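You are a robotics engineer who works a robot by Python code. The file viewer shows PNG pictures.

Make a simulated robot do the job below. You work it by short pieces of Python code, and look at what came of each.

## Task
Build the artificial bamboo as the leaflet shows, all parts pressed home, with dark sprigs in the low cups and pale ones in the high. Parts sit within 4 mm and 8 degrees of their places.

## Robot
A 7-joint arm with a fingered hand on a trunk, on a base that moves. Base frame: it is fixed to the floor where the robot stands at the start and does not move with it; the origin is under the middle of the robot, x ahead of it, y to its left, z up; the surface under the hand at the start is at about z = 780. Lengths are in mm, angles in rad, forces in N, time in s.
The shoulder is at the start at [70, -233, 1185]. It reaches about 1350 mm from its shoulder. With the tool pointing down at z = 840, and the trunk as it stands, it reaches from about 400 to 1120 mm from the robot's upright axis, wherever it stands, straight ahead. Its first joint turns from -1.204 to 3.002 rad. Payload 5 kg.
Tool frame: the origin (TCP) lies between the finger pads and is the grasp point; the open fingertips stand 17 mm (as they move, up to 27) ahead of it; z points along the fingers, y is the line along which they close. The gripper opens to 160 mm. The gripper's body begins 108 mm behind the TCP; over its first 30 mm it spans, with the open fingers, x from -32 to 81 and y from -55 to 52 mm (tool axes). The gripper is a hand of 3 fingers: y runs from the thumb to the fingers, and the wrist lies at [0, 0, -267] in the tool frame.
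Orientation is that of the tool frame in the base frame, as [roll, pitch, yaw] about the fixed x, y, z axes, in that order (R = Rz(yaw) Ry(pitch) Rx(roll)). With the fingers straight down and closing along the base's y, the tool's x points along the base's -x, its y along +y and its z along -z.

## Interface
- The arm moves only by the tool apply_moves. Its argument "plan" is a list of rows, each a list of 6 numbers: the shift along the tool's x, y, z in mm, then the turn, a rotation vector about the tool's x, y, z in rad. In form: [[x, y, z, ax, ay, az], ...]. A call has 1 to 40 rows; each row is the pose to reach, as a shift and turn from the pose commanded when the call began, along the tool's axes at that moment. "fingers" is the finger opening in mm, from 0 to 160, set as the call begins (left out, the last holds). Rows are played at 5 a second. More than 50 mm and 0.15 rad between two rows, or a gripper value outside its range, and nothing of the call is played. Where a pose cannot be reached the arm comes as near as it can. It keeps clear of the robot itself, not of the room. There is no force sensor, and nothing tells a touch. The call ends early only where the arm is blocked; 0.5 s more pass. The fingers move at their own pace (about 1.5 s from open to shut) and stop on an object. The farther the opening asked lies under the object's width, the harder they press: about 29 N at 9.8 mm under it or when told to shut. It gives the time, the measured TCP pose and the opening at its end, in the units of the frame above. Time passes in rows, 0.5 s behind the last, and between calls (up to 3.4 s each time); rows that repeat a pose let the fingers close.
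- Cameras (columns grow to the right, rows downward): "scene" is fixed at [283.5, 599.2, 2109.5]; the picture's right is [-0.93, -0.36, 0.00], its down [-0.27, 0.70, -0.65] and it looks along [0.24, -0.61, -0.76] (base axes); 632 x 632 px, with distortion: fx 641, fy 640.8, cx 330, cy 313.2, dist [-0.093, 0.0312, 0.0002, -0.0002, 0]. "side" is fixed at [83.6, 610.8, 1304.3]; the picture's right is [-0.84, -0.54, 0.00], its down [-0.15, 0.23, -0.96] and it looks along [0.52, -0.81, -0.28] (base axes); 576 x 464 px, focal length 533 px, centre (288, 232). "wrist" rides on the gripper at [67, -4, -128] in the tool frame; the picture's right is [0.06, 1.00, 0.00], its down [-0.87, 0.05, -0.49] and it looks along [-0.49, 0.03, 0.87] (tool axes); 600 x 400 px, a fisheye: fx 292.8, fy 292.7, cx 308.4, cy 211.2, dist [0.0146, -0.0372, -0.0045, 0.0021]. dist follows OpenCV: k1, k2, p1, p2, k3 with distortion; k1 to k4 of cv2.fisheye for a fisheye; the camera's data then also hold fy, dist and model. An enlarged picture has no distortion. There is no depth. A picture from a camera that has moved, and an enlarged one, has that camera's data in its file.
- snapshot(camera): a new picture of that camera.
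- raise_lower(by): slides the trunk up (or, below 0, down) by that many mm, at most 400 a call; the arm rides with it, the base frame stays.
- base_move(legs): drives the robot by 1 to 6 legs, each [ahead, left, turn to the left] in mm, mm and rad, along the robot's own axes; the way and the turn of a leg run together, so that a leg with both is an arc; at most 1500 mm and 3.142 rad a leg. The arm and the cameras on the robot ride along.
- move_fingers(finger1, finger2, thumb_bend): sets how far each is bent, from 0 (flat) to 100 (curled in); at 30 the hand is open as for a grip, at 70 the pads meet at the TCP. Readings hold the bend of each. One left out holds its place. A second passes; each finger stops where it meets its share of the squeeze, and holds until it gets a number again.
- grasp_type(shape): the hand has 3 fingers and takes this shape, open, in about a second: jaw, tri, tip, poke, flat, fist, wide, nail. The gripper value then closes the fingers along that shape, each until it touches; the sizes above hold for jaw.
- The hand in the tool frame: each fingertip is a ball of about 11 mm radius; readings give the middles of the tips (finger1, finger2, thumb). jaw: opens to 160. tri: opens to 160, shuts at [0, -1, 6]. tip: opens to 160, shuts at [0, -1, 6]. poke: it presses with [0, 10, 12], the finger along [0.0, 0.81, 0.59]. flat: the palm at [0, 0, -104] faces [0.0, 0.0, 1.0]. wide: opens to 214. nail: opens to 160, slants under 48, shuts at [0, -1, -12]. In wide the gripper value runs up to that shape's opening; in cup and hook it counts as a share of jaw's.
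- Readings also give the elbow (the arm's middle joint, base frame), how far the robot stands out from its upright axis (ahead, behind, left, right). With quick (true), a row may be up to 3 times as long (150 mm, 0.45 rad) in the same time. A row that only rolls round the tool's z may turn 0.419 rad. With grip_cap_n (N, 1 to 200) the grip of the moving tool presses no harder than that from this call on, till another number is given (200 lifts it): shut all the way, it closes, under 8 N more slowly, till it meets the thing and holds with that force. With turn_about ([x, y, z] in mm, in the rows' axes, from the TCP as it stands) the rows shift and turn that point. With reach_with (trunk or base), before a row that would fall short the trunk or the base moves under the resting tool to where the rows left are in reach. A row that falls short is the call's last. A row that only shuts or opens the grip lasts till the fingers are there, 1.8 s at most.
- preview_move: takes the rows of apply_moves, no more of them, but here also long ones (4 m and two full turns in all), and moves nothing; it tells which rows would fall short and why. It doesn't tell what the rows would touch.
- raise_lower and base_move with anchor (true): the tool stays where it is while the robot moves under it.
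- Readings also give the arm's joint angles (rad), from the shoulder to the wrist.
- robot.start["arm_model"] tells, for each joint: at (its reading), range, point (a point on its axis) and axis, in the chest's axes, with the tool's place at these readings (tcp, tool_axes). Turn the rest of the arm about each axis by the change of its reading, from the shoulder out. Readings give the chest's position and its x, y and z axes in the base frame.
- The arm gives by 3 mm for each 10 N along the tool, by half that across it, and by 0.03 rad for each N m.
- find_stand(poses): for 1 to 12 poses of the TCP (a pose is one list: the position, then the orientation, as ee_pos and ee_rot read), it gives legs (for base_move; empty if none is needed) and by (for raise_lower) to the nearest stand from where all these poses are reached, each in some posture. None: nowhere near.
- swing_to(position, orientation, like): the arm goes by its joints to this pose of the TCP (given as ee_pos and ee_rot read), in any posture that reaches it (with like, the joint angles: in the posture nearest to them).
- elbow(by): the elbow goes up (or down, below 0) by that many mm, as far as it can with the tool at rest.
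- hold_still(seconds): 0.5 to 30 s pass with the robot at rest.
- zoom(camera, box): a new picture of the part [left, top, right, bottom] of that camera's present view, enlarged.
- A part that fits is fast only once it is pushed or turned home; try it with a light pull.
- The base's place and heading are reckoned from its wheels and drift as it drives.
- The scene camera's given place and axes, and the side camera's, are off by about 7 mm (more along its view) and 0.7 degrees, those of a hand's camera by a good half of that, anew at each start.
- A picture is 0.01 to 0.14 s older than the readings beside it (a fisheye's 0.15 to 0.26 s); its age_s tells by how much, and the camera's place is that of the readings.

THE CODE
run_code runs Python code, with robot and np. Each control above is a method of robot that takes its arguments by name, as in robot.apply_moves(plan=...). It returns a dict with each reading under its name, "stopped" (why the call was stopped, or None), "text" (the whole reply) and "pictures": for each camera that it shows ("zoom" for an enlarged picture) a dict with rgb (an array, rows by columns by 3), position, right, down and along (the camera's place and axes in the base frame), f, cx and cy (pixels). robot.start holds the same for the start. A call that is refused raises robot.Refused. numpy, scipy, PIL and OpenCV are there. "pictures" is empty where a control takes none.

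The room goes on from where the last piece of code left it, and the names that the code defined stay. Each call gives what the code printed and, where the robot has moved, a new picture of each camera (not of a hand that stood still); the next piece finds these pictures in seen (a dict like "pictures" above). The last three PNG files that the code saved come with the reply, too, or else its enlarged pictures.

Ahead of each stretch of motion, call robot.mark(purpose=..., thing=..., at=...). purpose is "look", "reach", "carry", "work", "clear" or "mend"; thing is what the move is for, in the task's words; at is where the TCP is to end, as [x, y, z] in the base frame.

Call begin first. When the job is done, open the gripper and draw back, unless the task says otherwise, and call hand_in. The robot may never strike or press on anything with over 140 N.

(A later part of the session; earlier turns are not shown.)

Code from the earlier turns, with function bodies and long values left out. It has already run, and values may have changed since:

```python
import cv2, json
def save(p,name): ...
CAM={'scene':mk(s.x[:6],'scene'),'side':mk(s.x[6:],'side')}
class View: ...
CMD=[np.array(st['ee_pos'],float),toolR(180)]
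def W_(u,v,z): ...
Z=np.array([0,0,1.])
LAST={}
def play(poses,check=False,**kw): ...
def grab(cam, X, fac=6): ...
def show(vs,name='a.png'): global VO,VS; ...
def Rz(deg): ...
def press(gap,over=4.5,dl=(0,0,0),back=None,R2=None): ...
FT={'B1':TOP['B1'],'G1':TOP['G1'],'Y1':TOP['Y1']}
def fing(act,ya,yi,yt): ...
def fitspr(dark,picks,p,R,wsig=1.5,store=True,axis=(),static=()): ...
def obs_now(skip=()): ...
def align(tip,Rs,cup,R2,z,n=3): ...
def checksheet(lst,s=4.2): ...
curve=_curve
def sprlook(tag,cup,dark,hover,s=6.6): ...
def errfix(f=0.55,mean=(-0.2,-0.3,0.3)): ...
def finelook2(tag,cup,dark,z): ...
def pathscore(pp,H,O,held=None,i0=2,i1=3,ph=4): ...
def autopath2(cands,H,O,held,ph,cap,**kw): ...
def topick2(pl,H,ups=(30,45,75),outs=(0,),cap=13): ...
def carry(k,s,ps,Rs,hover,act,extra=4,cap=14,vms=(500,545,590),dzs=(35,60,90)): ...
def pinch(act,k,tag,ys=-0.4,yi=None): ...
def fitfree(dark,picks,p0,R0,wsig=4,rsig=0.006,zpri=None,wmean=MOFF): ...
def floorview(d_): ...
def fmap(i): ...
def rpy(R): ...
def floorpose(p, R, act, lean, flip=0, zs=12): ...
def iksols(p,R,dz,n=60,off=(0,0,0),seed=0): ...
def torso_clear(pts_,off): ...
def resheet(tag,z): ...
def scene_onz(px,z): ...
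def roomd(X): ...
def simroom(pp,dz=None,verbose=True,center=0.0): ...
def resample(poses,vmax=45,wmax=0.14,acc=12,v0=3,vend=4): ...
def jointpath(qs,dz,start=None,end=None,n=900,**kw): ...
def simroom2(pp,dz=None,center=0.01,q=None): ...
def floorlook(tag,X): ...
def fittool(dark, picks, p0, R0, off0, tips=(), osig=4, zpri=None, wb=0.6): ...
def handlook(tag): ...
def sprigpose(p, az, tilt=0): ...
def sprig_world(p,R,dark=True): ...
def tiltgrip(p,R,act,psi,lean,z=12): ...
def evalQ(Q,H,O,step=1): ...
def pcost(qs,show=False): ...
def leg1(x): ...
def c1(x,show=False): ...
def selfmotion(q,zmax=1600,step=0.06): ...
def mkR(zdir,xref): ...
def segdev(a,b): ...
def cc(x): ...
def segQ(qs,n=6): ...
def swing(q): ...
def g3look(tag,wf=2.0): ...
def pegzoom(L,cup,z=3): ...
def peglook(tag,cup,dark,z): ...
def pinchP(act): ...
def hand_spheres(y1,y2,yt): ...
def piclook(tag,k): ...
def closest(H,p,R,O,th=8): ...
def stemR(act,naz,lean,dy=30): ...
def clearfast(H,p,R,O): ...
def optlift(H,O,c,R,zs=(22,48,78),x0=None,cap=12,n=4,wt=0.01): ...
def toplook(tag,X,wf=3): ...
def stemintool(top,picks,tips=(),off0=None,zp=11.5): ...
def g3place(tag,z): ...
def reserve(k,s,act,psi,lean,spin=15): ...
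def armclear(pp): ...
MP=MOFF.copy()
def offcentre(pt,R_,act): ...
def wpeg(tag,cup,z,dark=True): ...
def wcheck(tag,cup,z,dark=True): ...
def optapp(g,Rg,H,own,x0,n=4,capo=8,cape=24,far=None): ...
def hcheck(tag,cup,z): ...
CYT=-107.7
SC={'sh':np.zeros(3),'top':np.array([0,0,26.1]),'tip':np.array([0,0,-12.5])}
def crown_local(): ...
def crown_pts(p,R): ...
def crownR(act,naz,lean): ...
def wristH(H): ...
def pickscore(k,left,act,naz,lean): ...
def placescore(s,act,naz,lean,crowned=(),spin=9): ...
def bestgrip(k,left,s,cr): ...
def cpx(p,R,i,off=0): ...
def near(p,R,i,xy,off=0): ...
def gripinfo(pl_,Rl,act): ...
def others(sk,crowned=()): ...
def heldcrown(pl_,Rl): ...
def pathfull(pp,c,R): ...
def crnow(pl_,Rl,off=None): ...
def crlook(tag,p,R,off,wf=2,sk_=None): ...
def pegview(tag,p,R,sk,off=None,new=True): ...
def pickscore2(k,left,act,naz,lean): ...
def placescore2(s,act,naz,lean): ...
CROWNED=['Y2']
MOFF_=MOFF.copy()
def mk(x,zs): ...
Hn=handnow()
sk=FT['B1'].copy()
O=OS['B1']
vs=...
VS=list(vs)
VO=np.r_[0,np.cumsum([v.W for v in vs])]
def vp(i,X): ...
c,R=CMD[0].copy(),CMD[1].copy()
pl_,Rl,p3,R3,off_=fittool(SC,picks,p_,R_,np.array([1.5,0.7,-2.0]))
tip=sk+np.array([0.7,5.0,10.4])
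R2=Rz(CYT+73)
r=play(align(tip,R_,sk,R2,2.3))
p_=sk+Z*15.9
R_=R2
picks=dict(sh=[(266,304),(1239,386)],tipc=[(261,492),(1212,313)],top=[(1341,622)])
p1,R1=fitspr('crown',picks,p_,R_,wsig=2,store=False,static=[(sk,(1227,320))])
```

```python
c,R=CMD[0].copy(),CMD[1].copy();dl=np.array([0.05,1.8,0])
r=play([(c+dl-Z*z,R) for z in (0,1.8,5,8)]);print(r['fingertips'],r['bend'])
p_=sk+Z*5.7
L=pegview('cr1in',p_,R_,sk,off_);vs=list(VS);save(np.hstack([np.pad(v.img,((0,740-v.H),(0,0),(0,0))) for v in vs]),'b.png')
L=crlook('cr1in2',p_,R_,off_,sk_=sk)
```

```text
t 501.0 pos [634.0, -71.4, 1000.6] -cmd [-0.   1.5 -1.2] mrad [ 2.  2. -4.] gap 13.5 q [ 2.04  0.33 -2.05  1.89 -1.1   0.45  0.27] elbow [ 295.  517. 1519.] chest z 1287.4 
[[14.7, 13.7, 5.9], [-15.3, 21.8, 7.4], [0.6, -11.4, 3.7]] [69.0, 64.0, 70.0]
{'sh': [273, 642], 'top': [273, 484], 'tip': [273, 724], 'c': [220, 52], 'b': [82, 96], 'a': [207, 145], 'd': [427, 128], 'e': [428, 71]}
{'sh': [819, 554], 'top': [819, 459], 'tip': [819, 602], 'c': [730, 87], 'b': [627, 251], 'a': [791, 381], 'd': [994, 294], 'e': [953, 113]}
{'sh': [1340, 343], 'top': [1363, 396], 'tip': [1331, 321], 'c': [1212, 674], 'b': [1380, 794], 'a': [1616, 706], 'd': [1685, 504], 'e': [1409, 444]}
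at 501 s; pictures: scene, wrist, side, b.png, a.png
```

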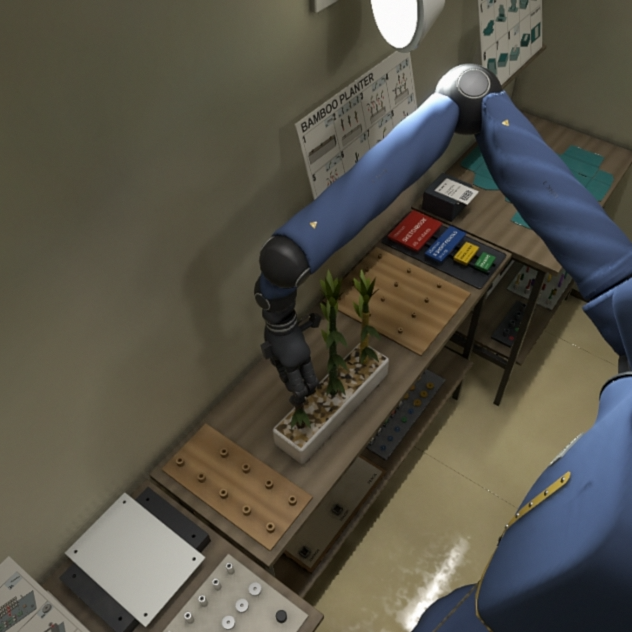

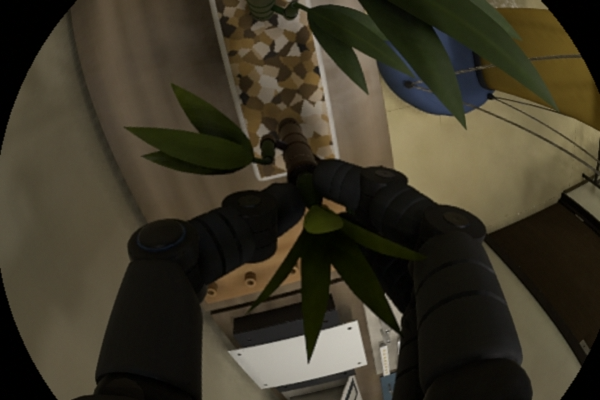

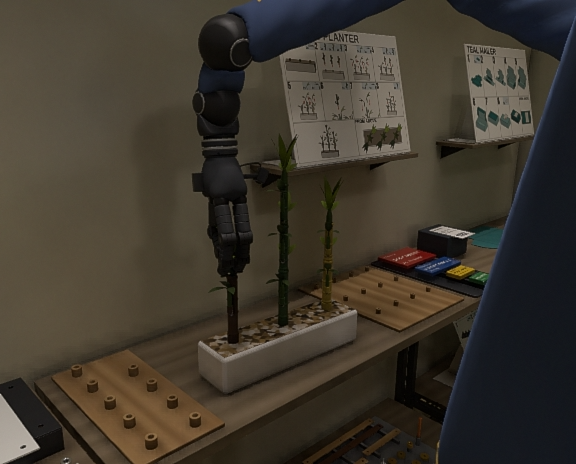

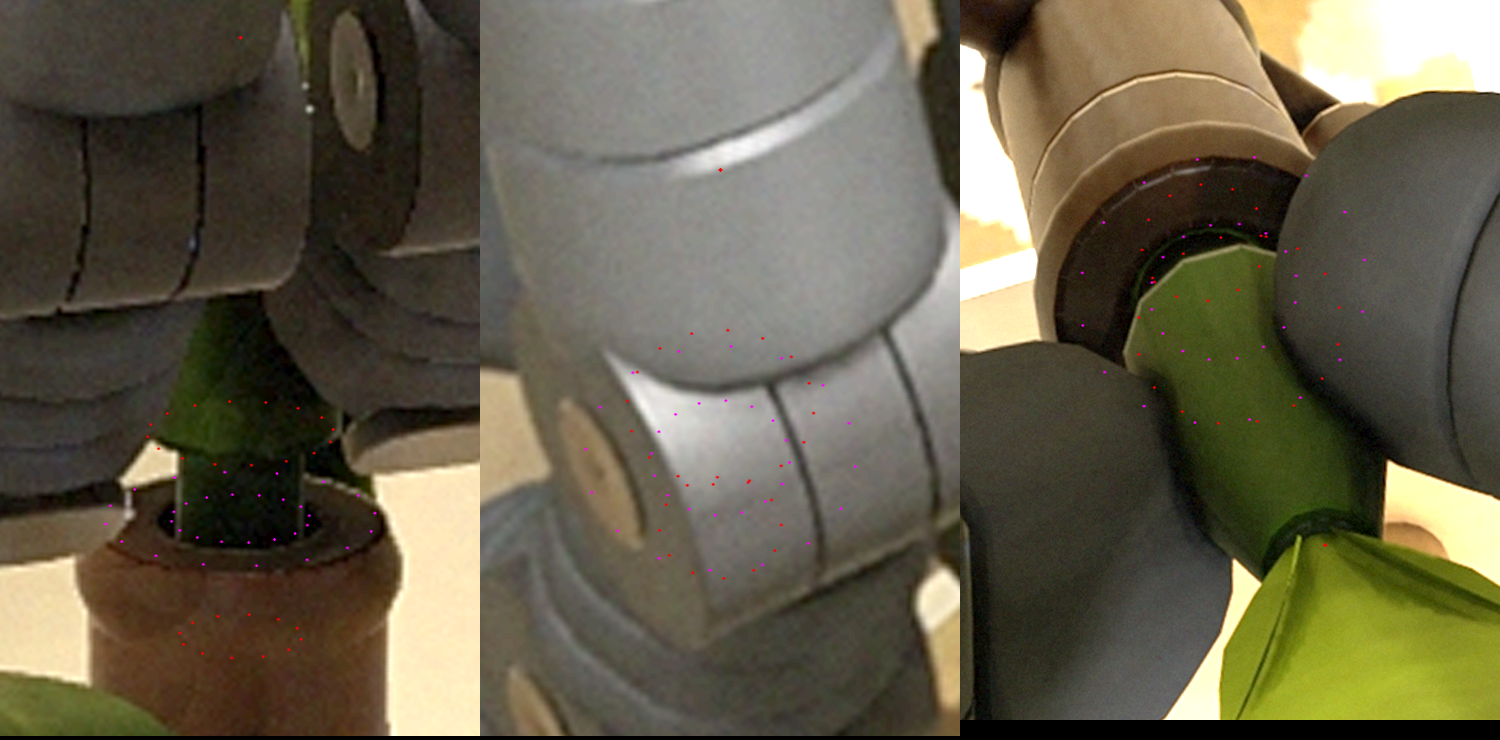

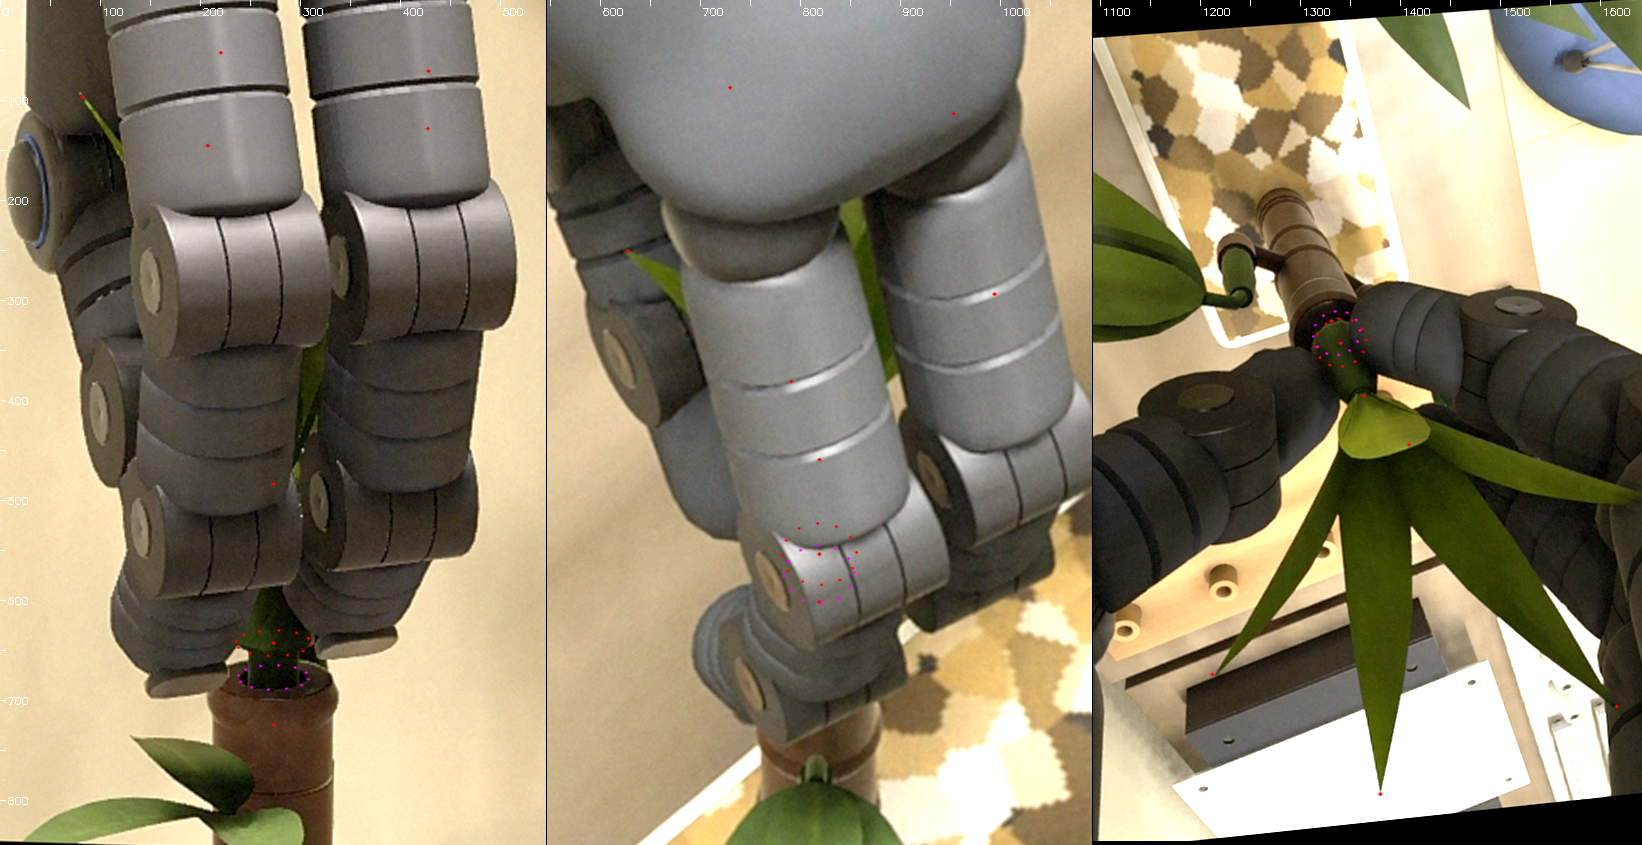

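```python
robot.mark(purpose='work',thing='third crown, pressed home on the brown stem',at=[float(x) for x in CMD[0]-Z*6.1])
r=press(6.1,4.4,(0,0,0),back=1.8);print(r['fingertips'],r['bend'])
L=pegview('cr1pr',sk,R_,sk,off_);vs=list(VS);save(np.hstack([np.pad(v.img,((0,740-v.H),(0,0),(0,0))) for v in vs]),'b.png')
L=crlook('cr1pr2',sk,R_,off_,sk_=sk)
```

```text
t 502.9 pos [633.0, -71.3, 995.3] -cmd [-1.   1.6 -2.2] mrad [ 0.  4. -3.] gap 15.6 q [ 2.03  0.32 -2.05  1.89 -1.1   0.44  0.27] elbow [ 292.  522. 1514.] chest z 1287.2 
[[15.0, 12.0, 4.7], [-15.3, 21.8, 7.4], [-0.2, -15.4, 6.3]] [70.0, 64.0, 70.0]
{'sh': [273, 642], 'top': [273, 483], 'tip': [273, 724], 'c': [220, 52], 'b': [82, 97], 'a': [207, 147], 'd': [427, 129], 'e': [428, 70]}
{'sh': [819, 553], 'top': [819, 459], 'tip': [819, 601], 'c': [730, 88], 'b': [627, 251], 'a': [791, 382], 'd': [994, 294], 'e': [953, 113]}
{'sh': [1342, 343], 'top': [1363, 396], 'tip': [1333, 321], 'c': [1208, 672], 'b': [1377, 793], 'a': [1614, 707], 'd': [1682, 504], 'e': [1404, 443]}
at 503 s; pictures: scene, wrist, side, b.png, a.png
```

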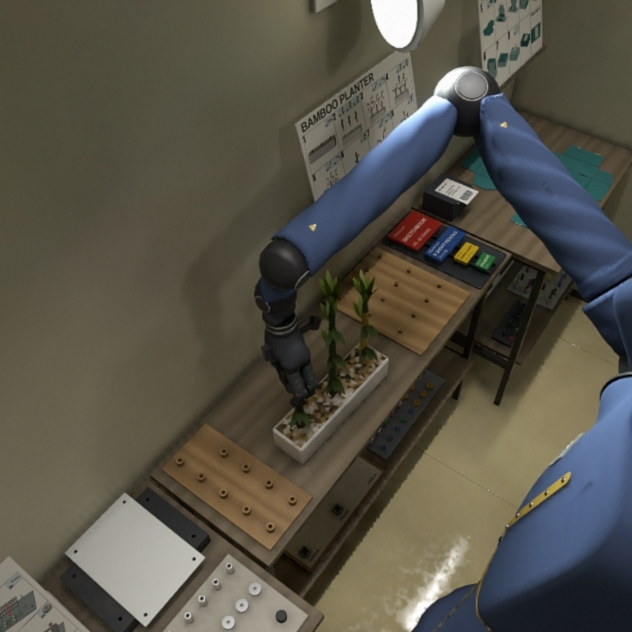

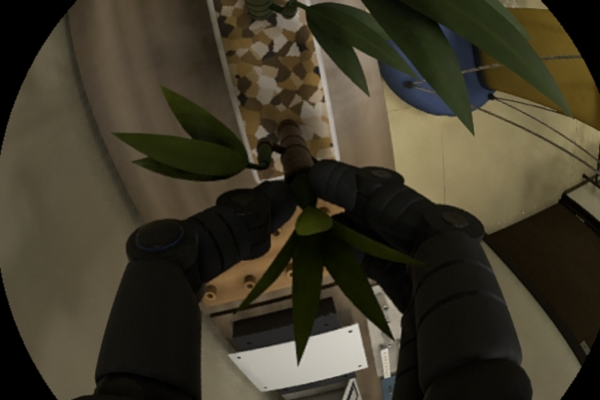

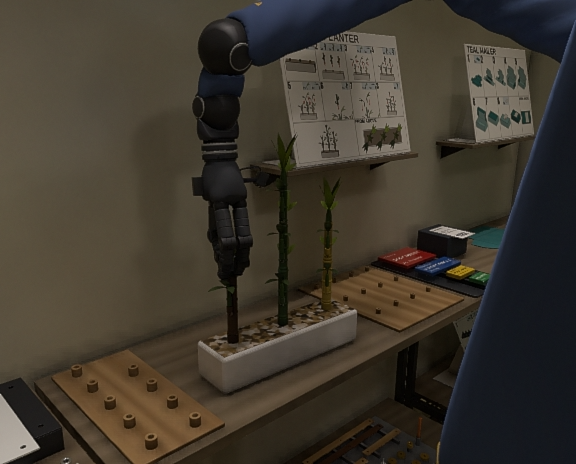

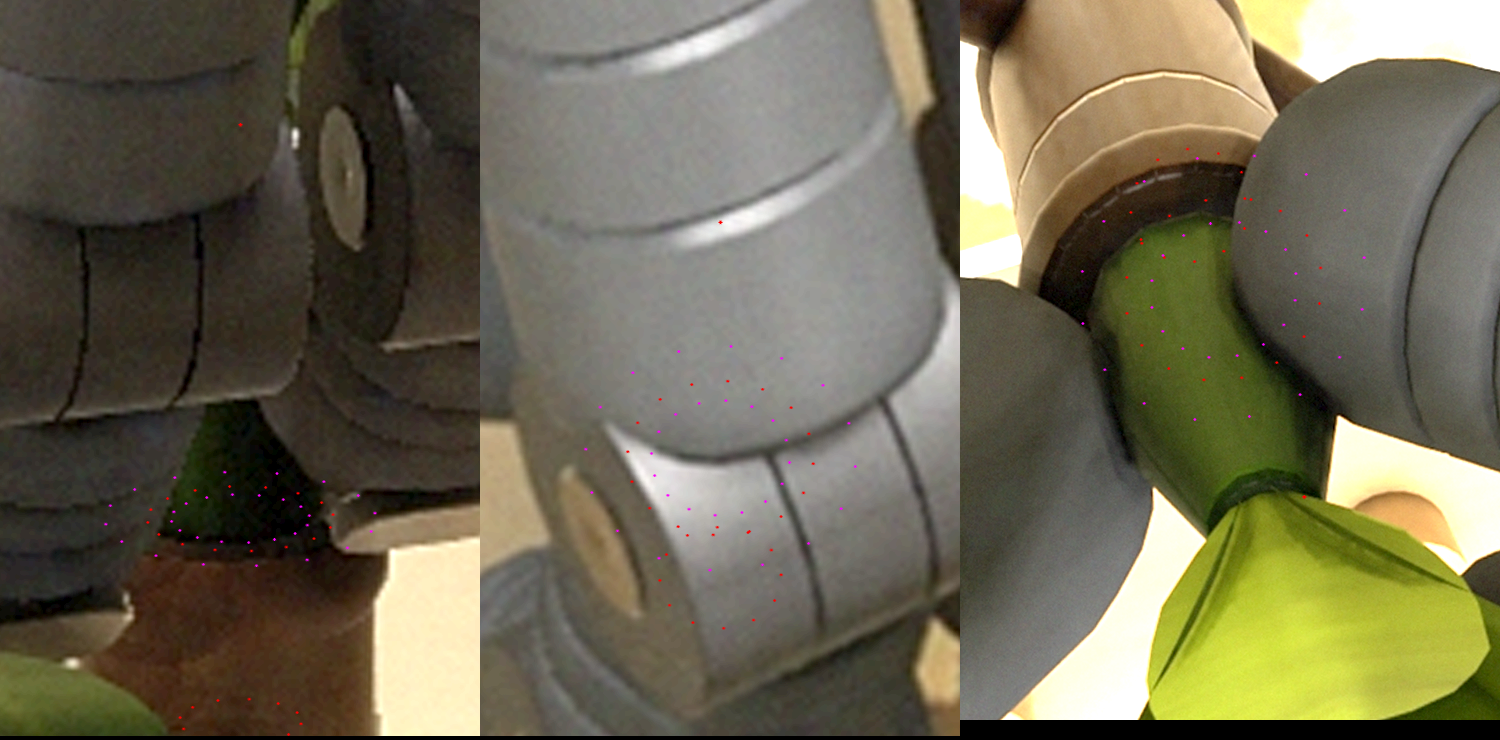

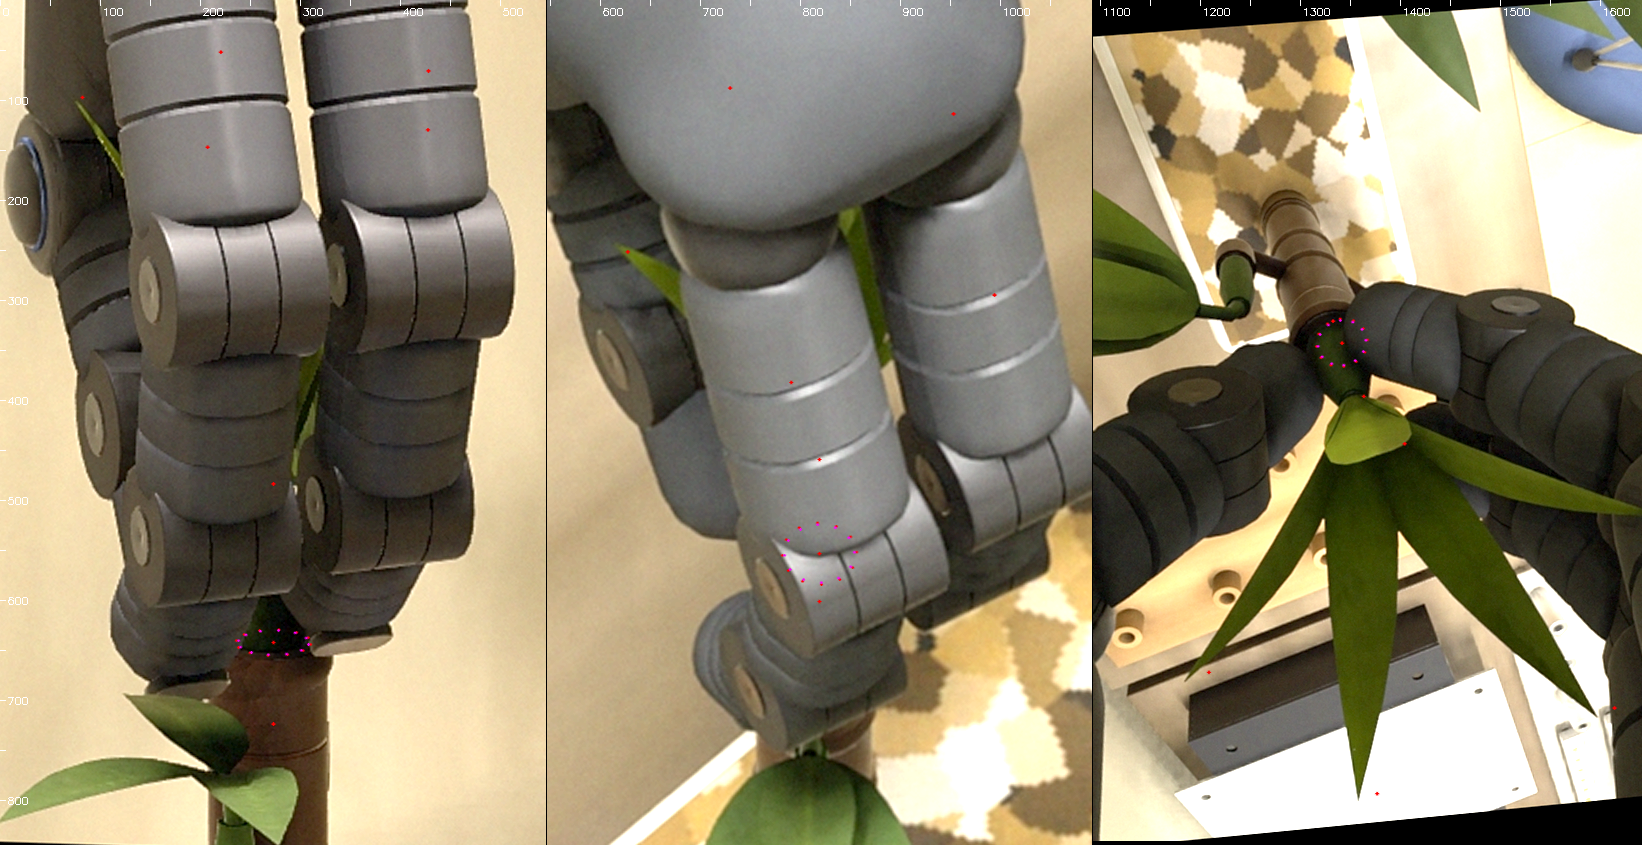

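```python
robot.mark(purpose='clear',thing='third crown on the brown stem',at=[float(x) for x in CMD[0]])
r=fing(1,23,23,23)
L=pegview('cr1rel',sk,R_,sk,off_);vs=list(VS);save(np.hstack([np.pad(v.img,((0,740-v.H),(0,0),(0,0))) for v in vs]),'b.png')
L=crlook('cr1rel2',sk,R_,off_,sk_=sk);CROWNED.append('B1')
```

```text
tips [[14.4, 24.8, 6.2], [-15.2, 23.6, 6.7], [0.1, -26.9, 6.7]] [63.0, 63.0, 63.0] 38.6 None
{'sh': [273, 642], 'top': [273, 483], 'tip': [273, 724], 'c': [220, 52], 'b': [82, 97], 'a': [207, 147], 'd': [427, 129], 'e': [428, 70]}
{'sh': [819, 553], 'top': [819, 459], 'tip': [819, 601], 'c': [730, 88], 'b': [627, 251], 'a': [791, 382], 'd': [994, 294], 'e': [953, 113]}
{'sh': [1340, 342], 'top': [1363, 396], 'tip': [1330, 320], 'c': [1215, 673], 'b': [1381, 792], 'a': [1616, 705], 'd': [1683, 503], 'e': [1410, 445]}
at 504 s; pictures: scene, wrist, side, b.png, a.png
```

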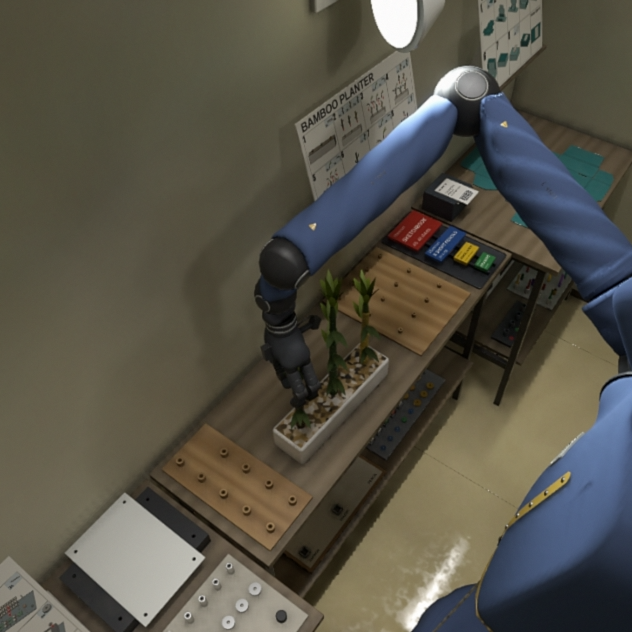

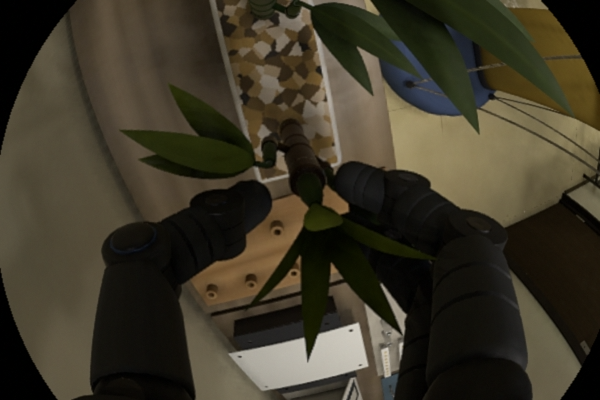

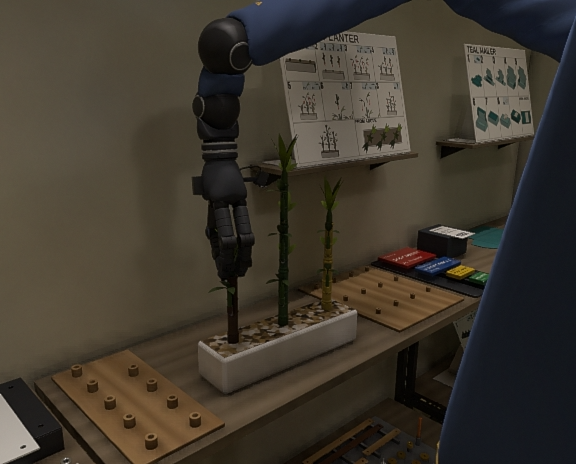

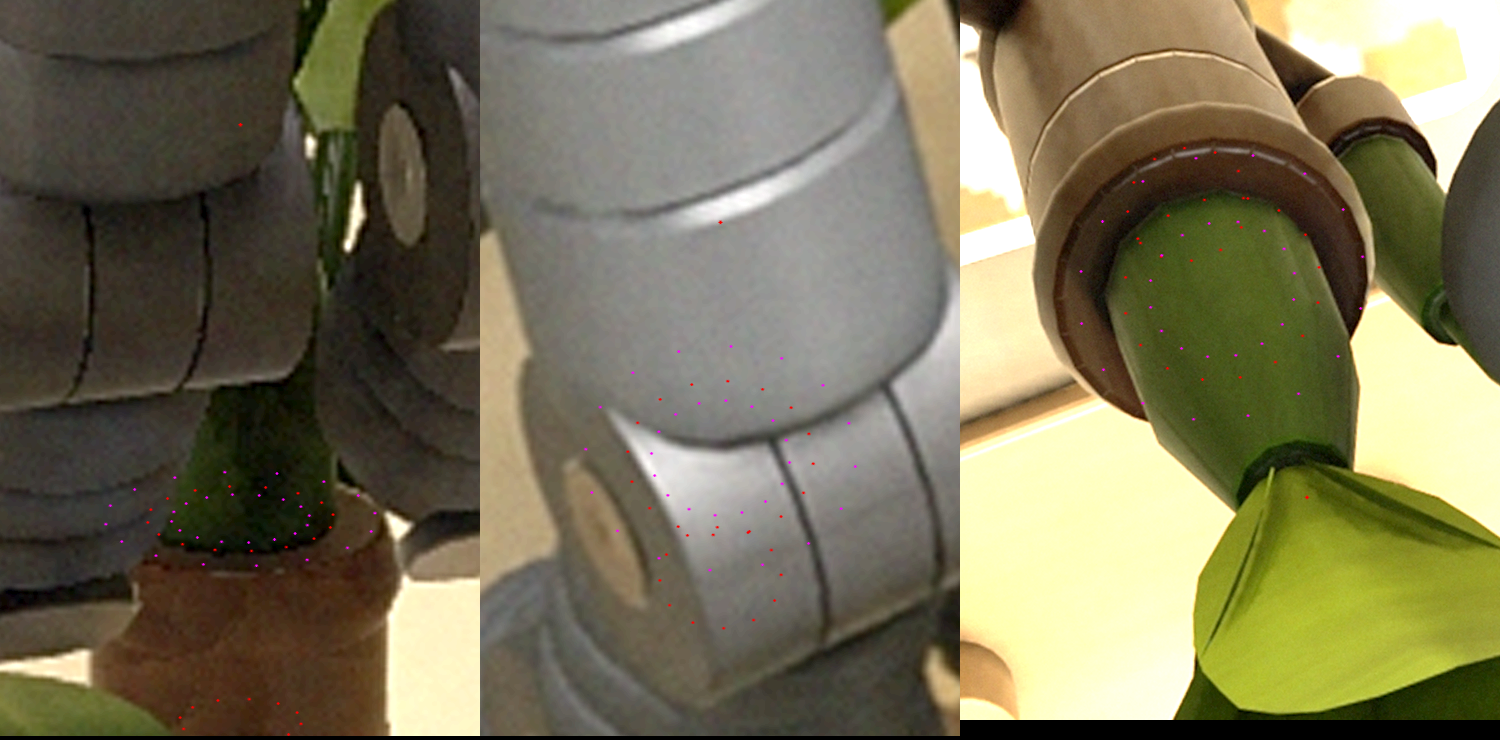

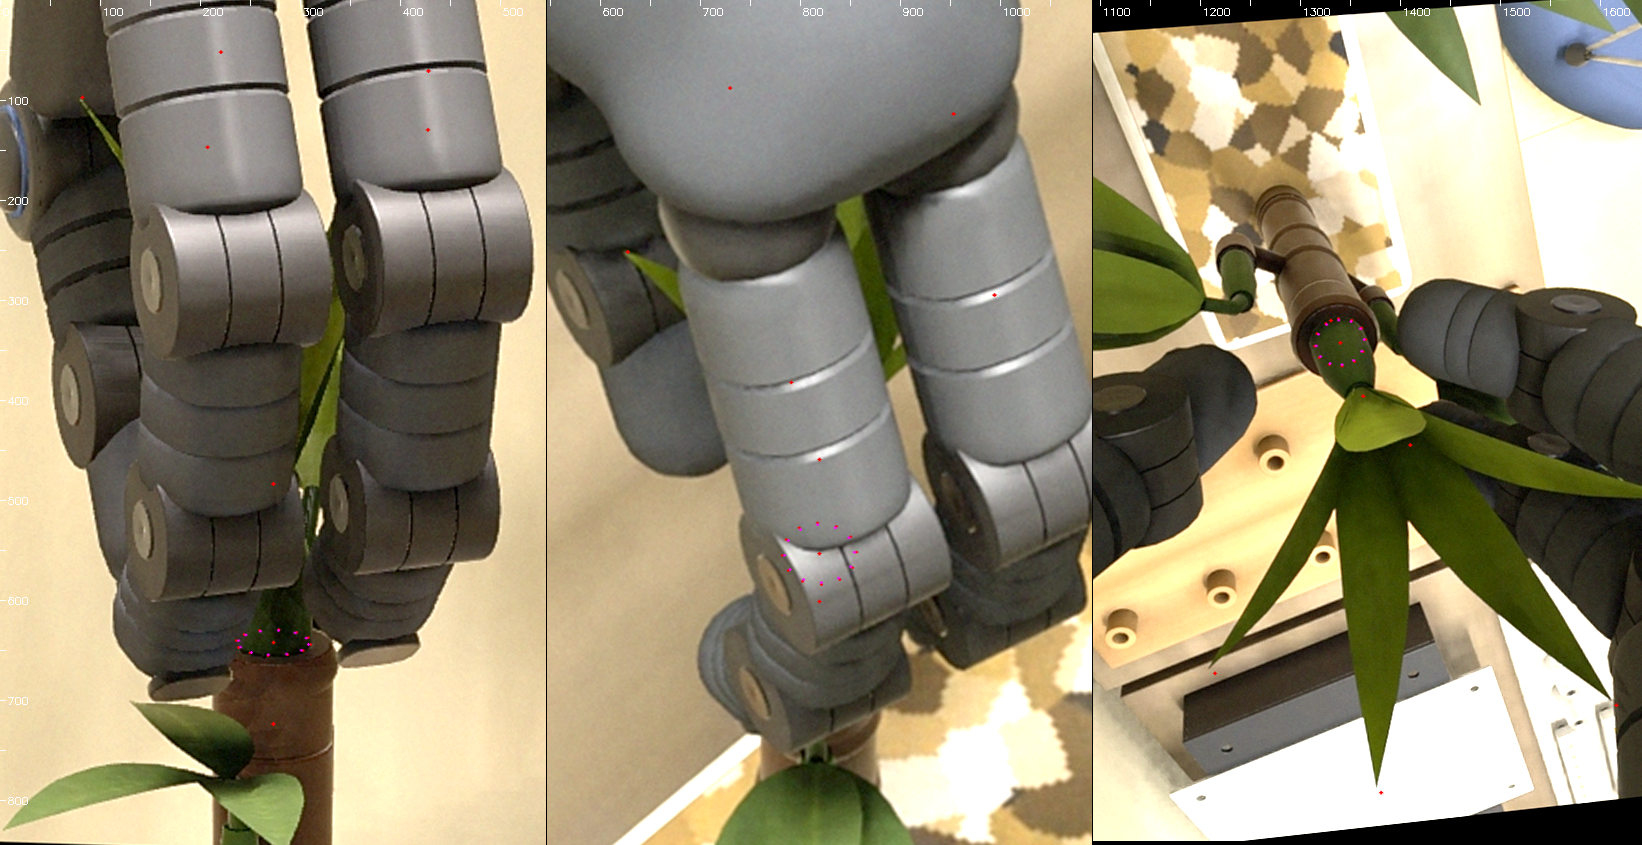

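```python
c,R=CMD[0].copy(),CMD[1].copy();cup=sk
Oall=np.vstack([obs_now()]+[crown_pts(FT[s],Rz(CYT)) for s in CROWNED]);On=Oall[np.linalg.norm(Oall[:,:3]-c-Z*60,axis=1)<260]
o_=sk-R@pl_-c;o_[2]=0;print(o_);MOFF=o_.copy();H=hand_spheres(45,45,46)
lf,_=optlift(H,On,c,R,zs=(18,55,100),cap=13)
end=W_(-235,540,1150);Re=Rz(-10)@R
way=lf+[(end,Re)];pp=curve(way,rad=[8,20,35],wmax=0.145,v0=7);F=pathfull(pp,c,R);print(len(pp))
for lag in (-0.2,0,0.2):
    out=[]
    for i,(p,R_i) in enumerate([(c,R)]+F):
        t=max(0,i*0.1-lag);H_=hand_spheres(min(45,24+53*t),min(45,24+53*t),min(46,26+53*t));out.append(round(float(clearfast(H_,p+MOFF,R_i,Oall))))
    print(lag,out)
MOFF=MOFF_.copy();mm,cl_,em,Q,el=simroom2(pp,center=0);print(mm,cl_,em,Q[-1].round(2),el,end)
```

```text
[0.16 0.57 0.  ]
1.8 [[1.0, -0.2, 3.1, 3.0, 0.3], [1.3, 2.4, 3.2, 3.7, -0.2], [2.1, 4.4, 2.4, 4.0, -0.4]] [10.1 13.  13.1 13.2 15.8 15.7 13.5 12.4 12.3 12.5 12.5 14.7]
13
-0.2 [9, 12, 13, 13, 14, 17, 15, 13, 12, 12, 12, 15, 21, 19, 21, 31, 44, 55, 66, 76, 87, 95, 104, 110, 116, 119, 122]
0 [5, 8, 12, 13, 14, 17, 15, 13, 12, 12, 12, 15, 21, 19, 21, 31, 44, 55, 66, 76, 87, 95, 104, 110, 116, 119, 122]
0.2 [5, 6, 8, 10, 13, 14, 15, 13, 12, 12, 12, 15, 21, 19, 21, 31, 44, 55, 66, 76, 87, 95, 104, 110, 116, 119, 122]
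0.29707362572420726 68.33159089947671 6.778485321923146e-13 [ 2.16  0.17 -1.8   1.89 -1.17  0.62  0.68] [ 423.89 -329.77 1590.21] [ 582.11   89.26 1150.  ]
at 504 s; pictures: none, as the robot has not moved
```

```python
robot.mark(purpose='clear',thing='finished bamboo',at=[float(x) for x in end])
r=play(pp,check=True,fingers=70)
```

```text
t 506.9 pos [581.7, 90.6, 1149.4] -cmd [-0.4  1.3 -0.6] mrad [ 1.  2. -5.] gap 68.9 q [ 2.16  0.18 -1.79  1.91 -1.17  0.61  0.7 ] elbow [ 209.  494. 1590.] chest z 1286.1 
at 507 s; pictures: scene, wrist, side
```

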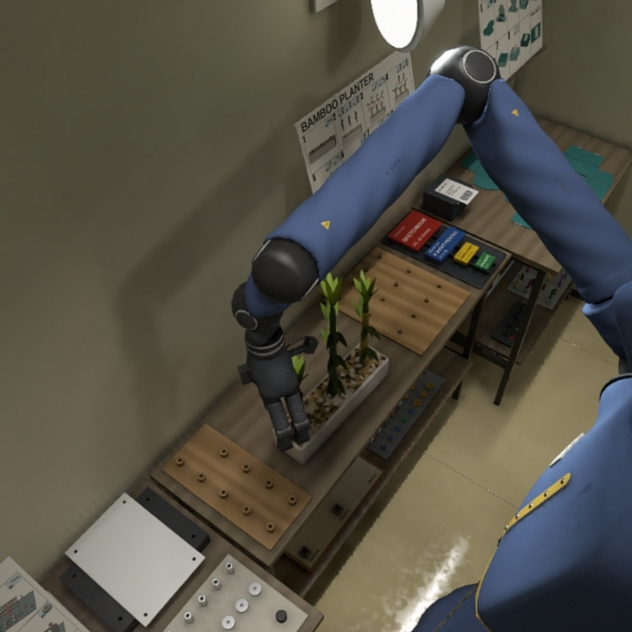

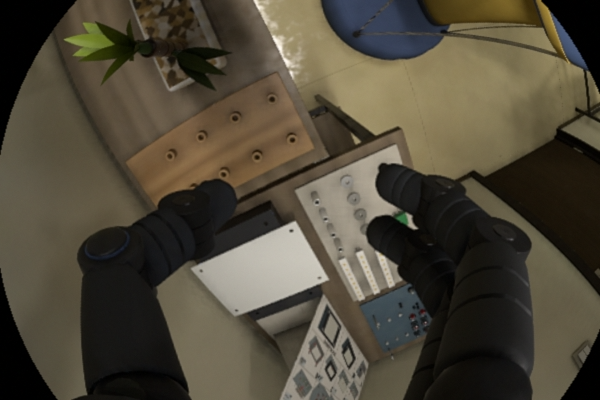

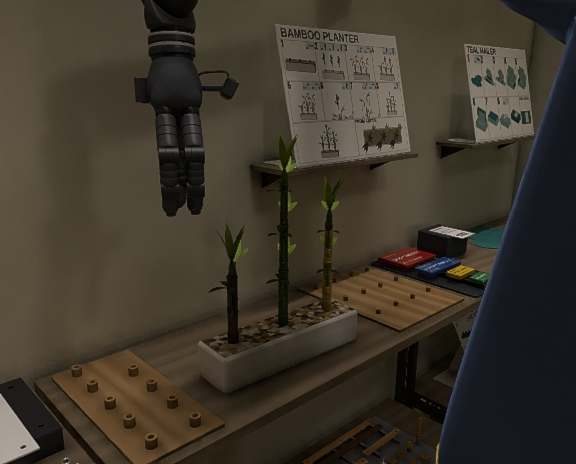

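```python
def sheet(lst,s=4.2):
    checksheet(lst,s);return np.hstack([v.img for v in VS])
A=sheet([(k,0) for k in ('B1','G1','G2')]);B=sheet([(k,0) for k in ('G3','Y1','Y2')])
C=sheet([(k,1) for k in ('B1','G1','G2')]);D=sheet([(k,1) for k in ('G3','Y1','Y2')])
vs=[]
for s in ('B1','G3','Y2'):
    X=FT[s]+Z*36
    for cam in ('side','scene'):
        v=View(grab(cam,X),CAM[cam],X,64,124,4.6,gain=3.2);v.dots(np.array([FT[s]+Rz(CYT)@SC[n] for n in 'abcde']+[FT[s]+SC['top']]),(255,0,0),1.3).circ(FT[s],5.85,(255,0,255),n=10);vs.append(v)
show(vs,'a.png');save(np.vstack([A,B]),'b.png');save(np.vstack([C,D]),'c.png')
```

```text
at 507 s; pictures: a.png, b.png, c.png
```

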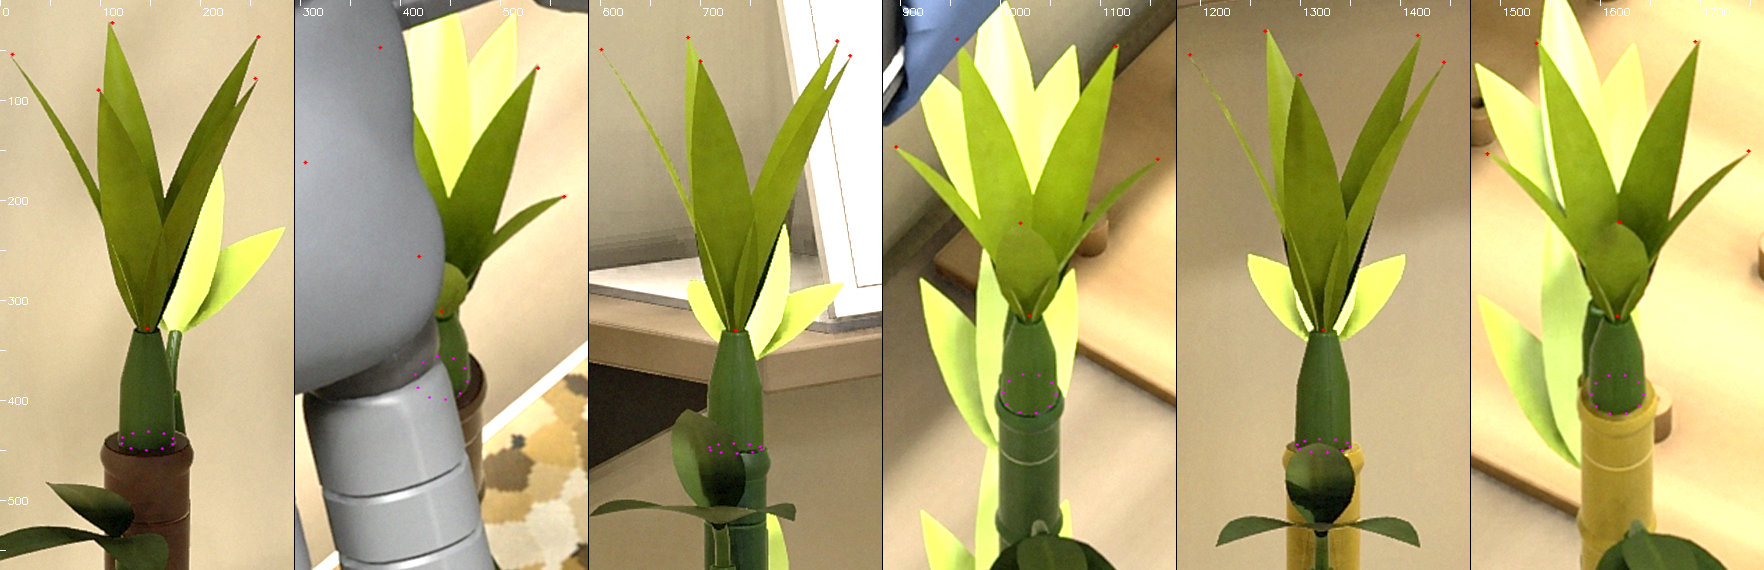

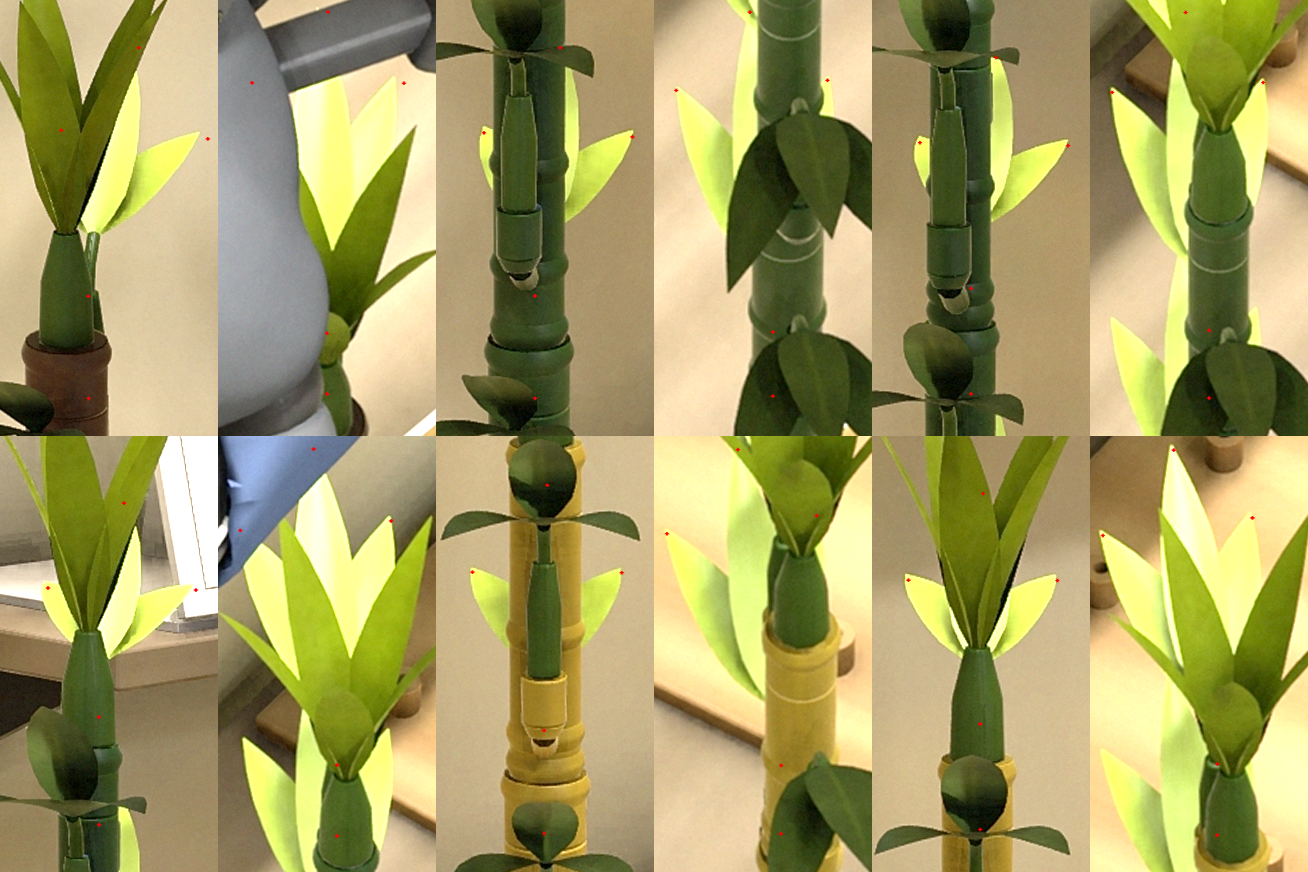

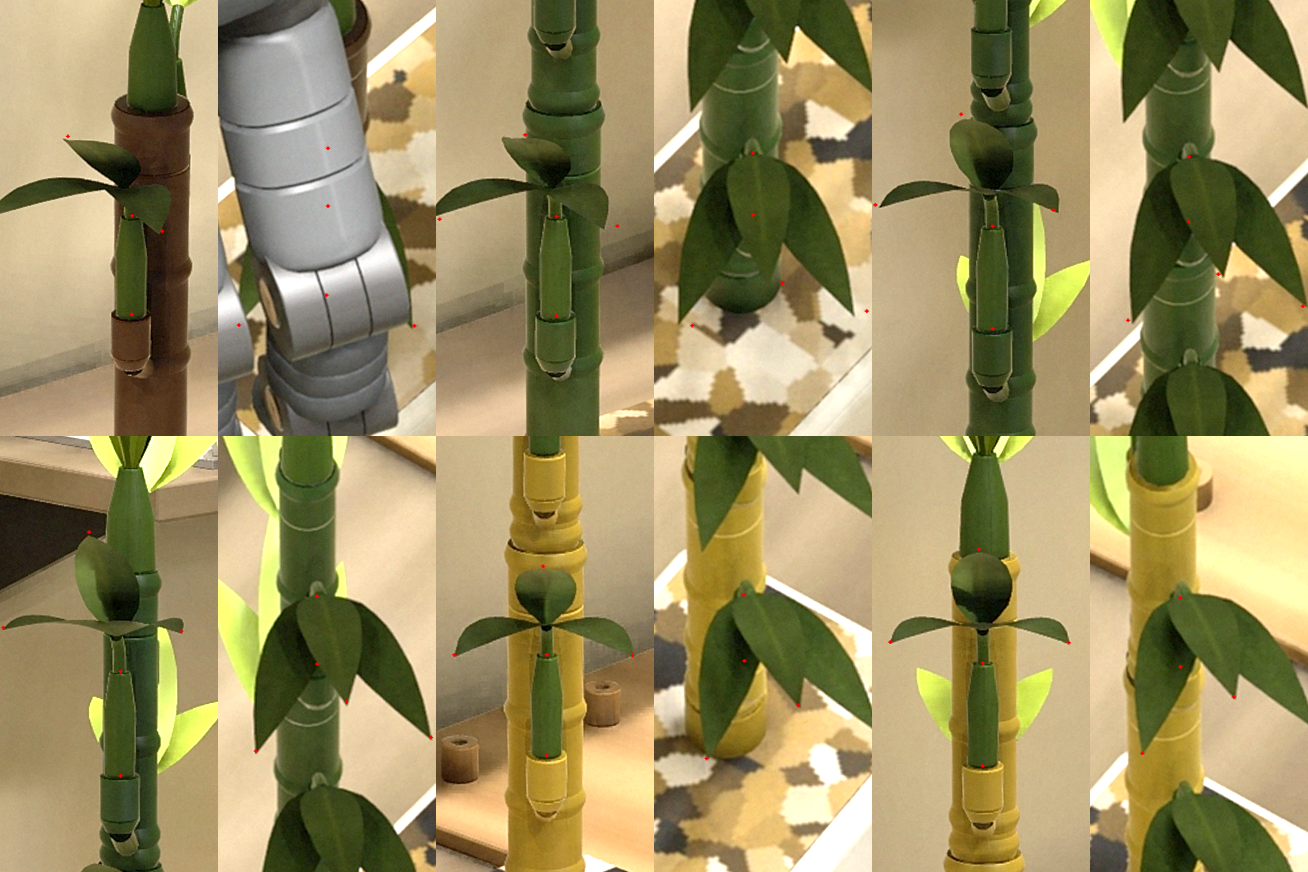

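```python
a=robot.zoom(camera='side',box=[270,18,420,168])['pictures']['zoom']['rgb']
b=robot.zoom(camera='side',box=[160,120,400,400])['pictures']['zoom']['rgb']
d=robot.zoom(camera='side',box=[296,118,408,162])['pictures']['zoom']['rgb']
g_=lambda im,k,h: cv2.resize(np.clip(im*k,0,255).astype(np.uint8),(int(im.shape[1]*h/im.shape[0]),h),interpolation=cv2.INTER_CUBIC)
save(np.hstack([g_(a.astype(float),1.9,850),g_(b.astype(float),2.4,850)]),'a.png');save(g_(d.astype(float),1.9,500),'b.png')
```

```text
at 507 s; pictures: b.png
```

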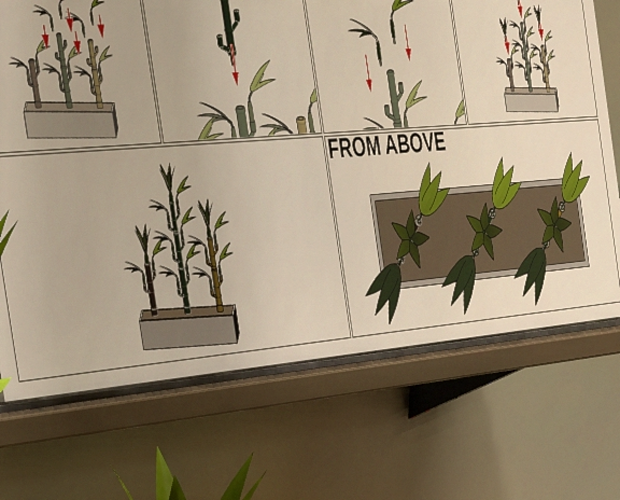

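Request:
hand_in()

```text
Handed in.
```

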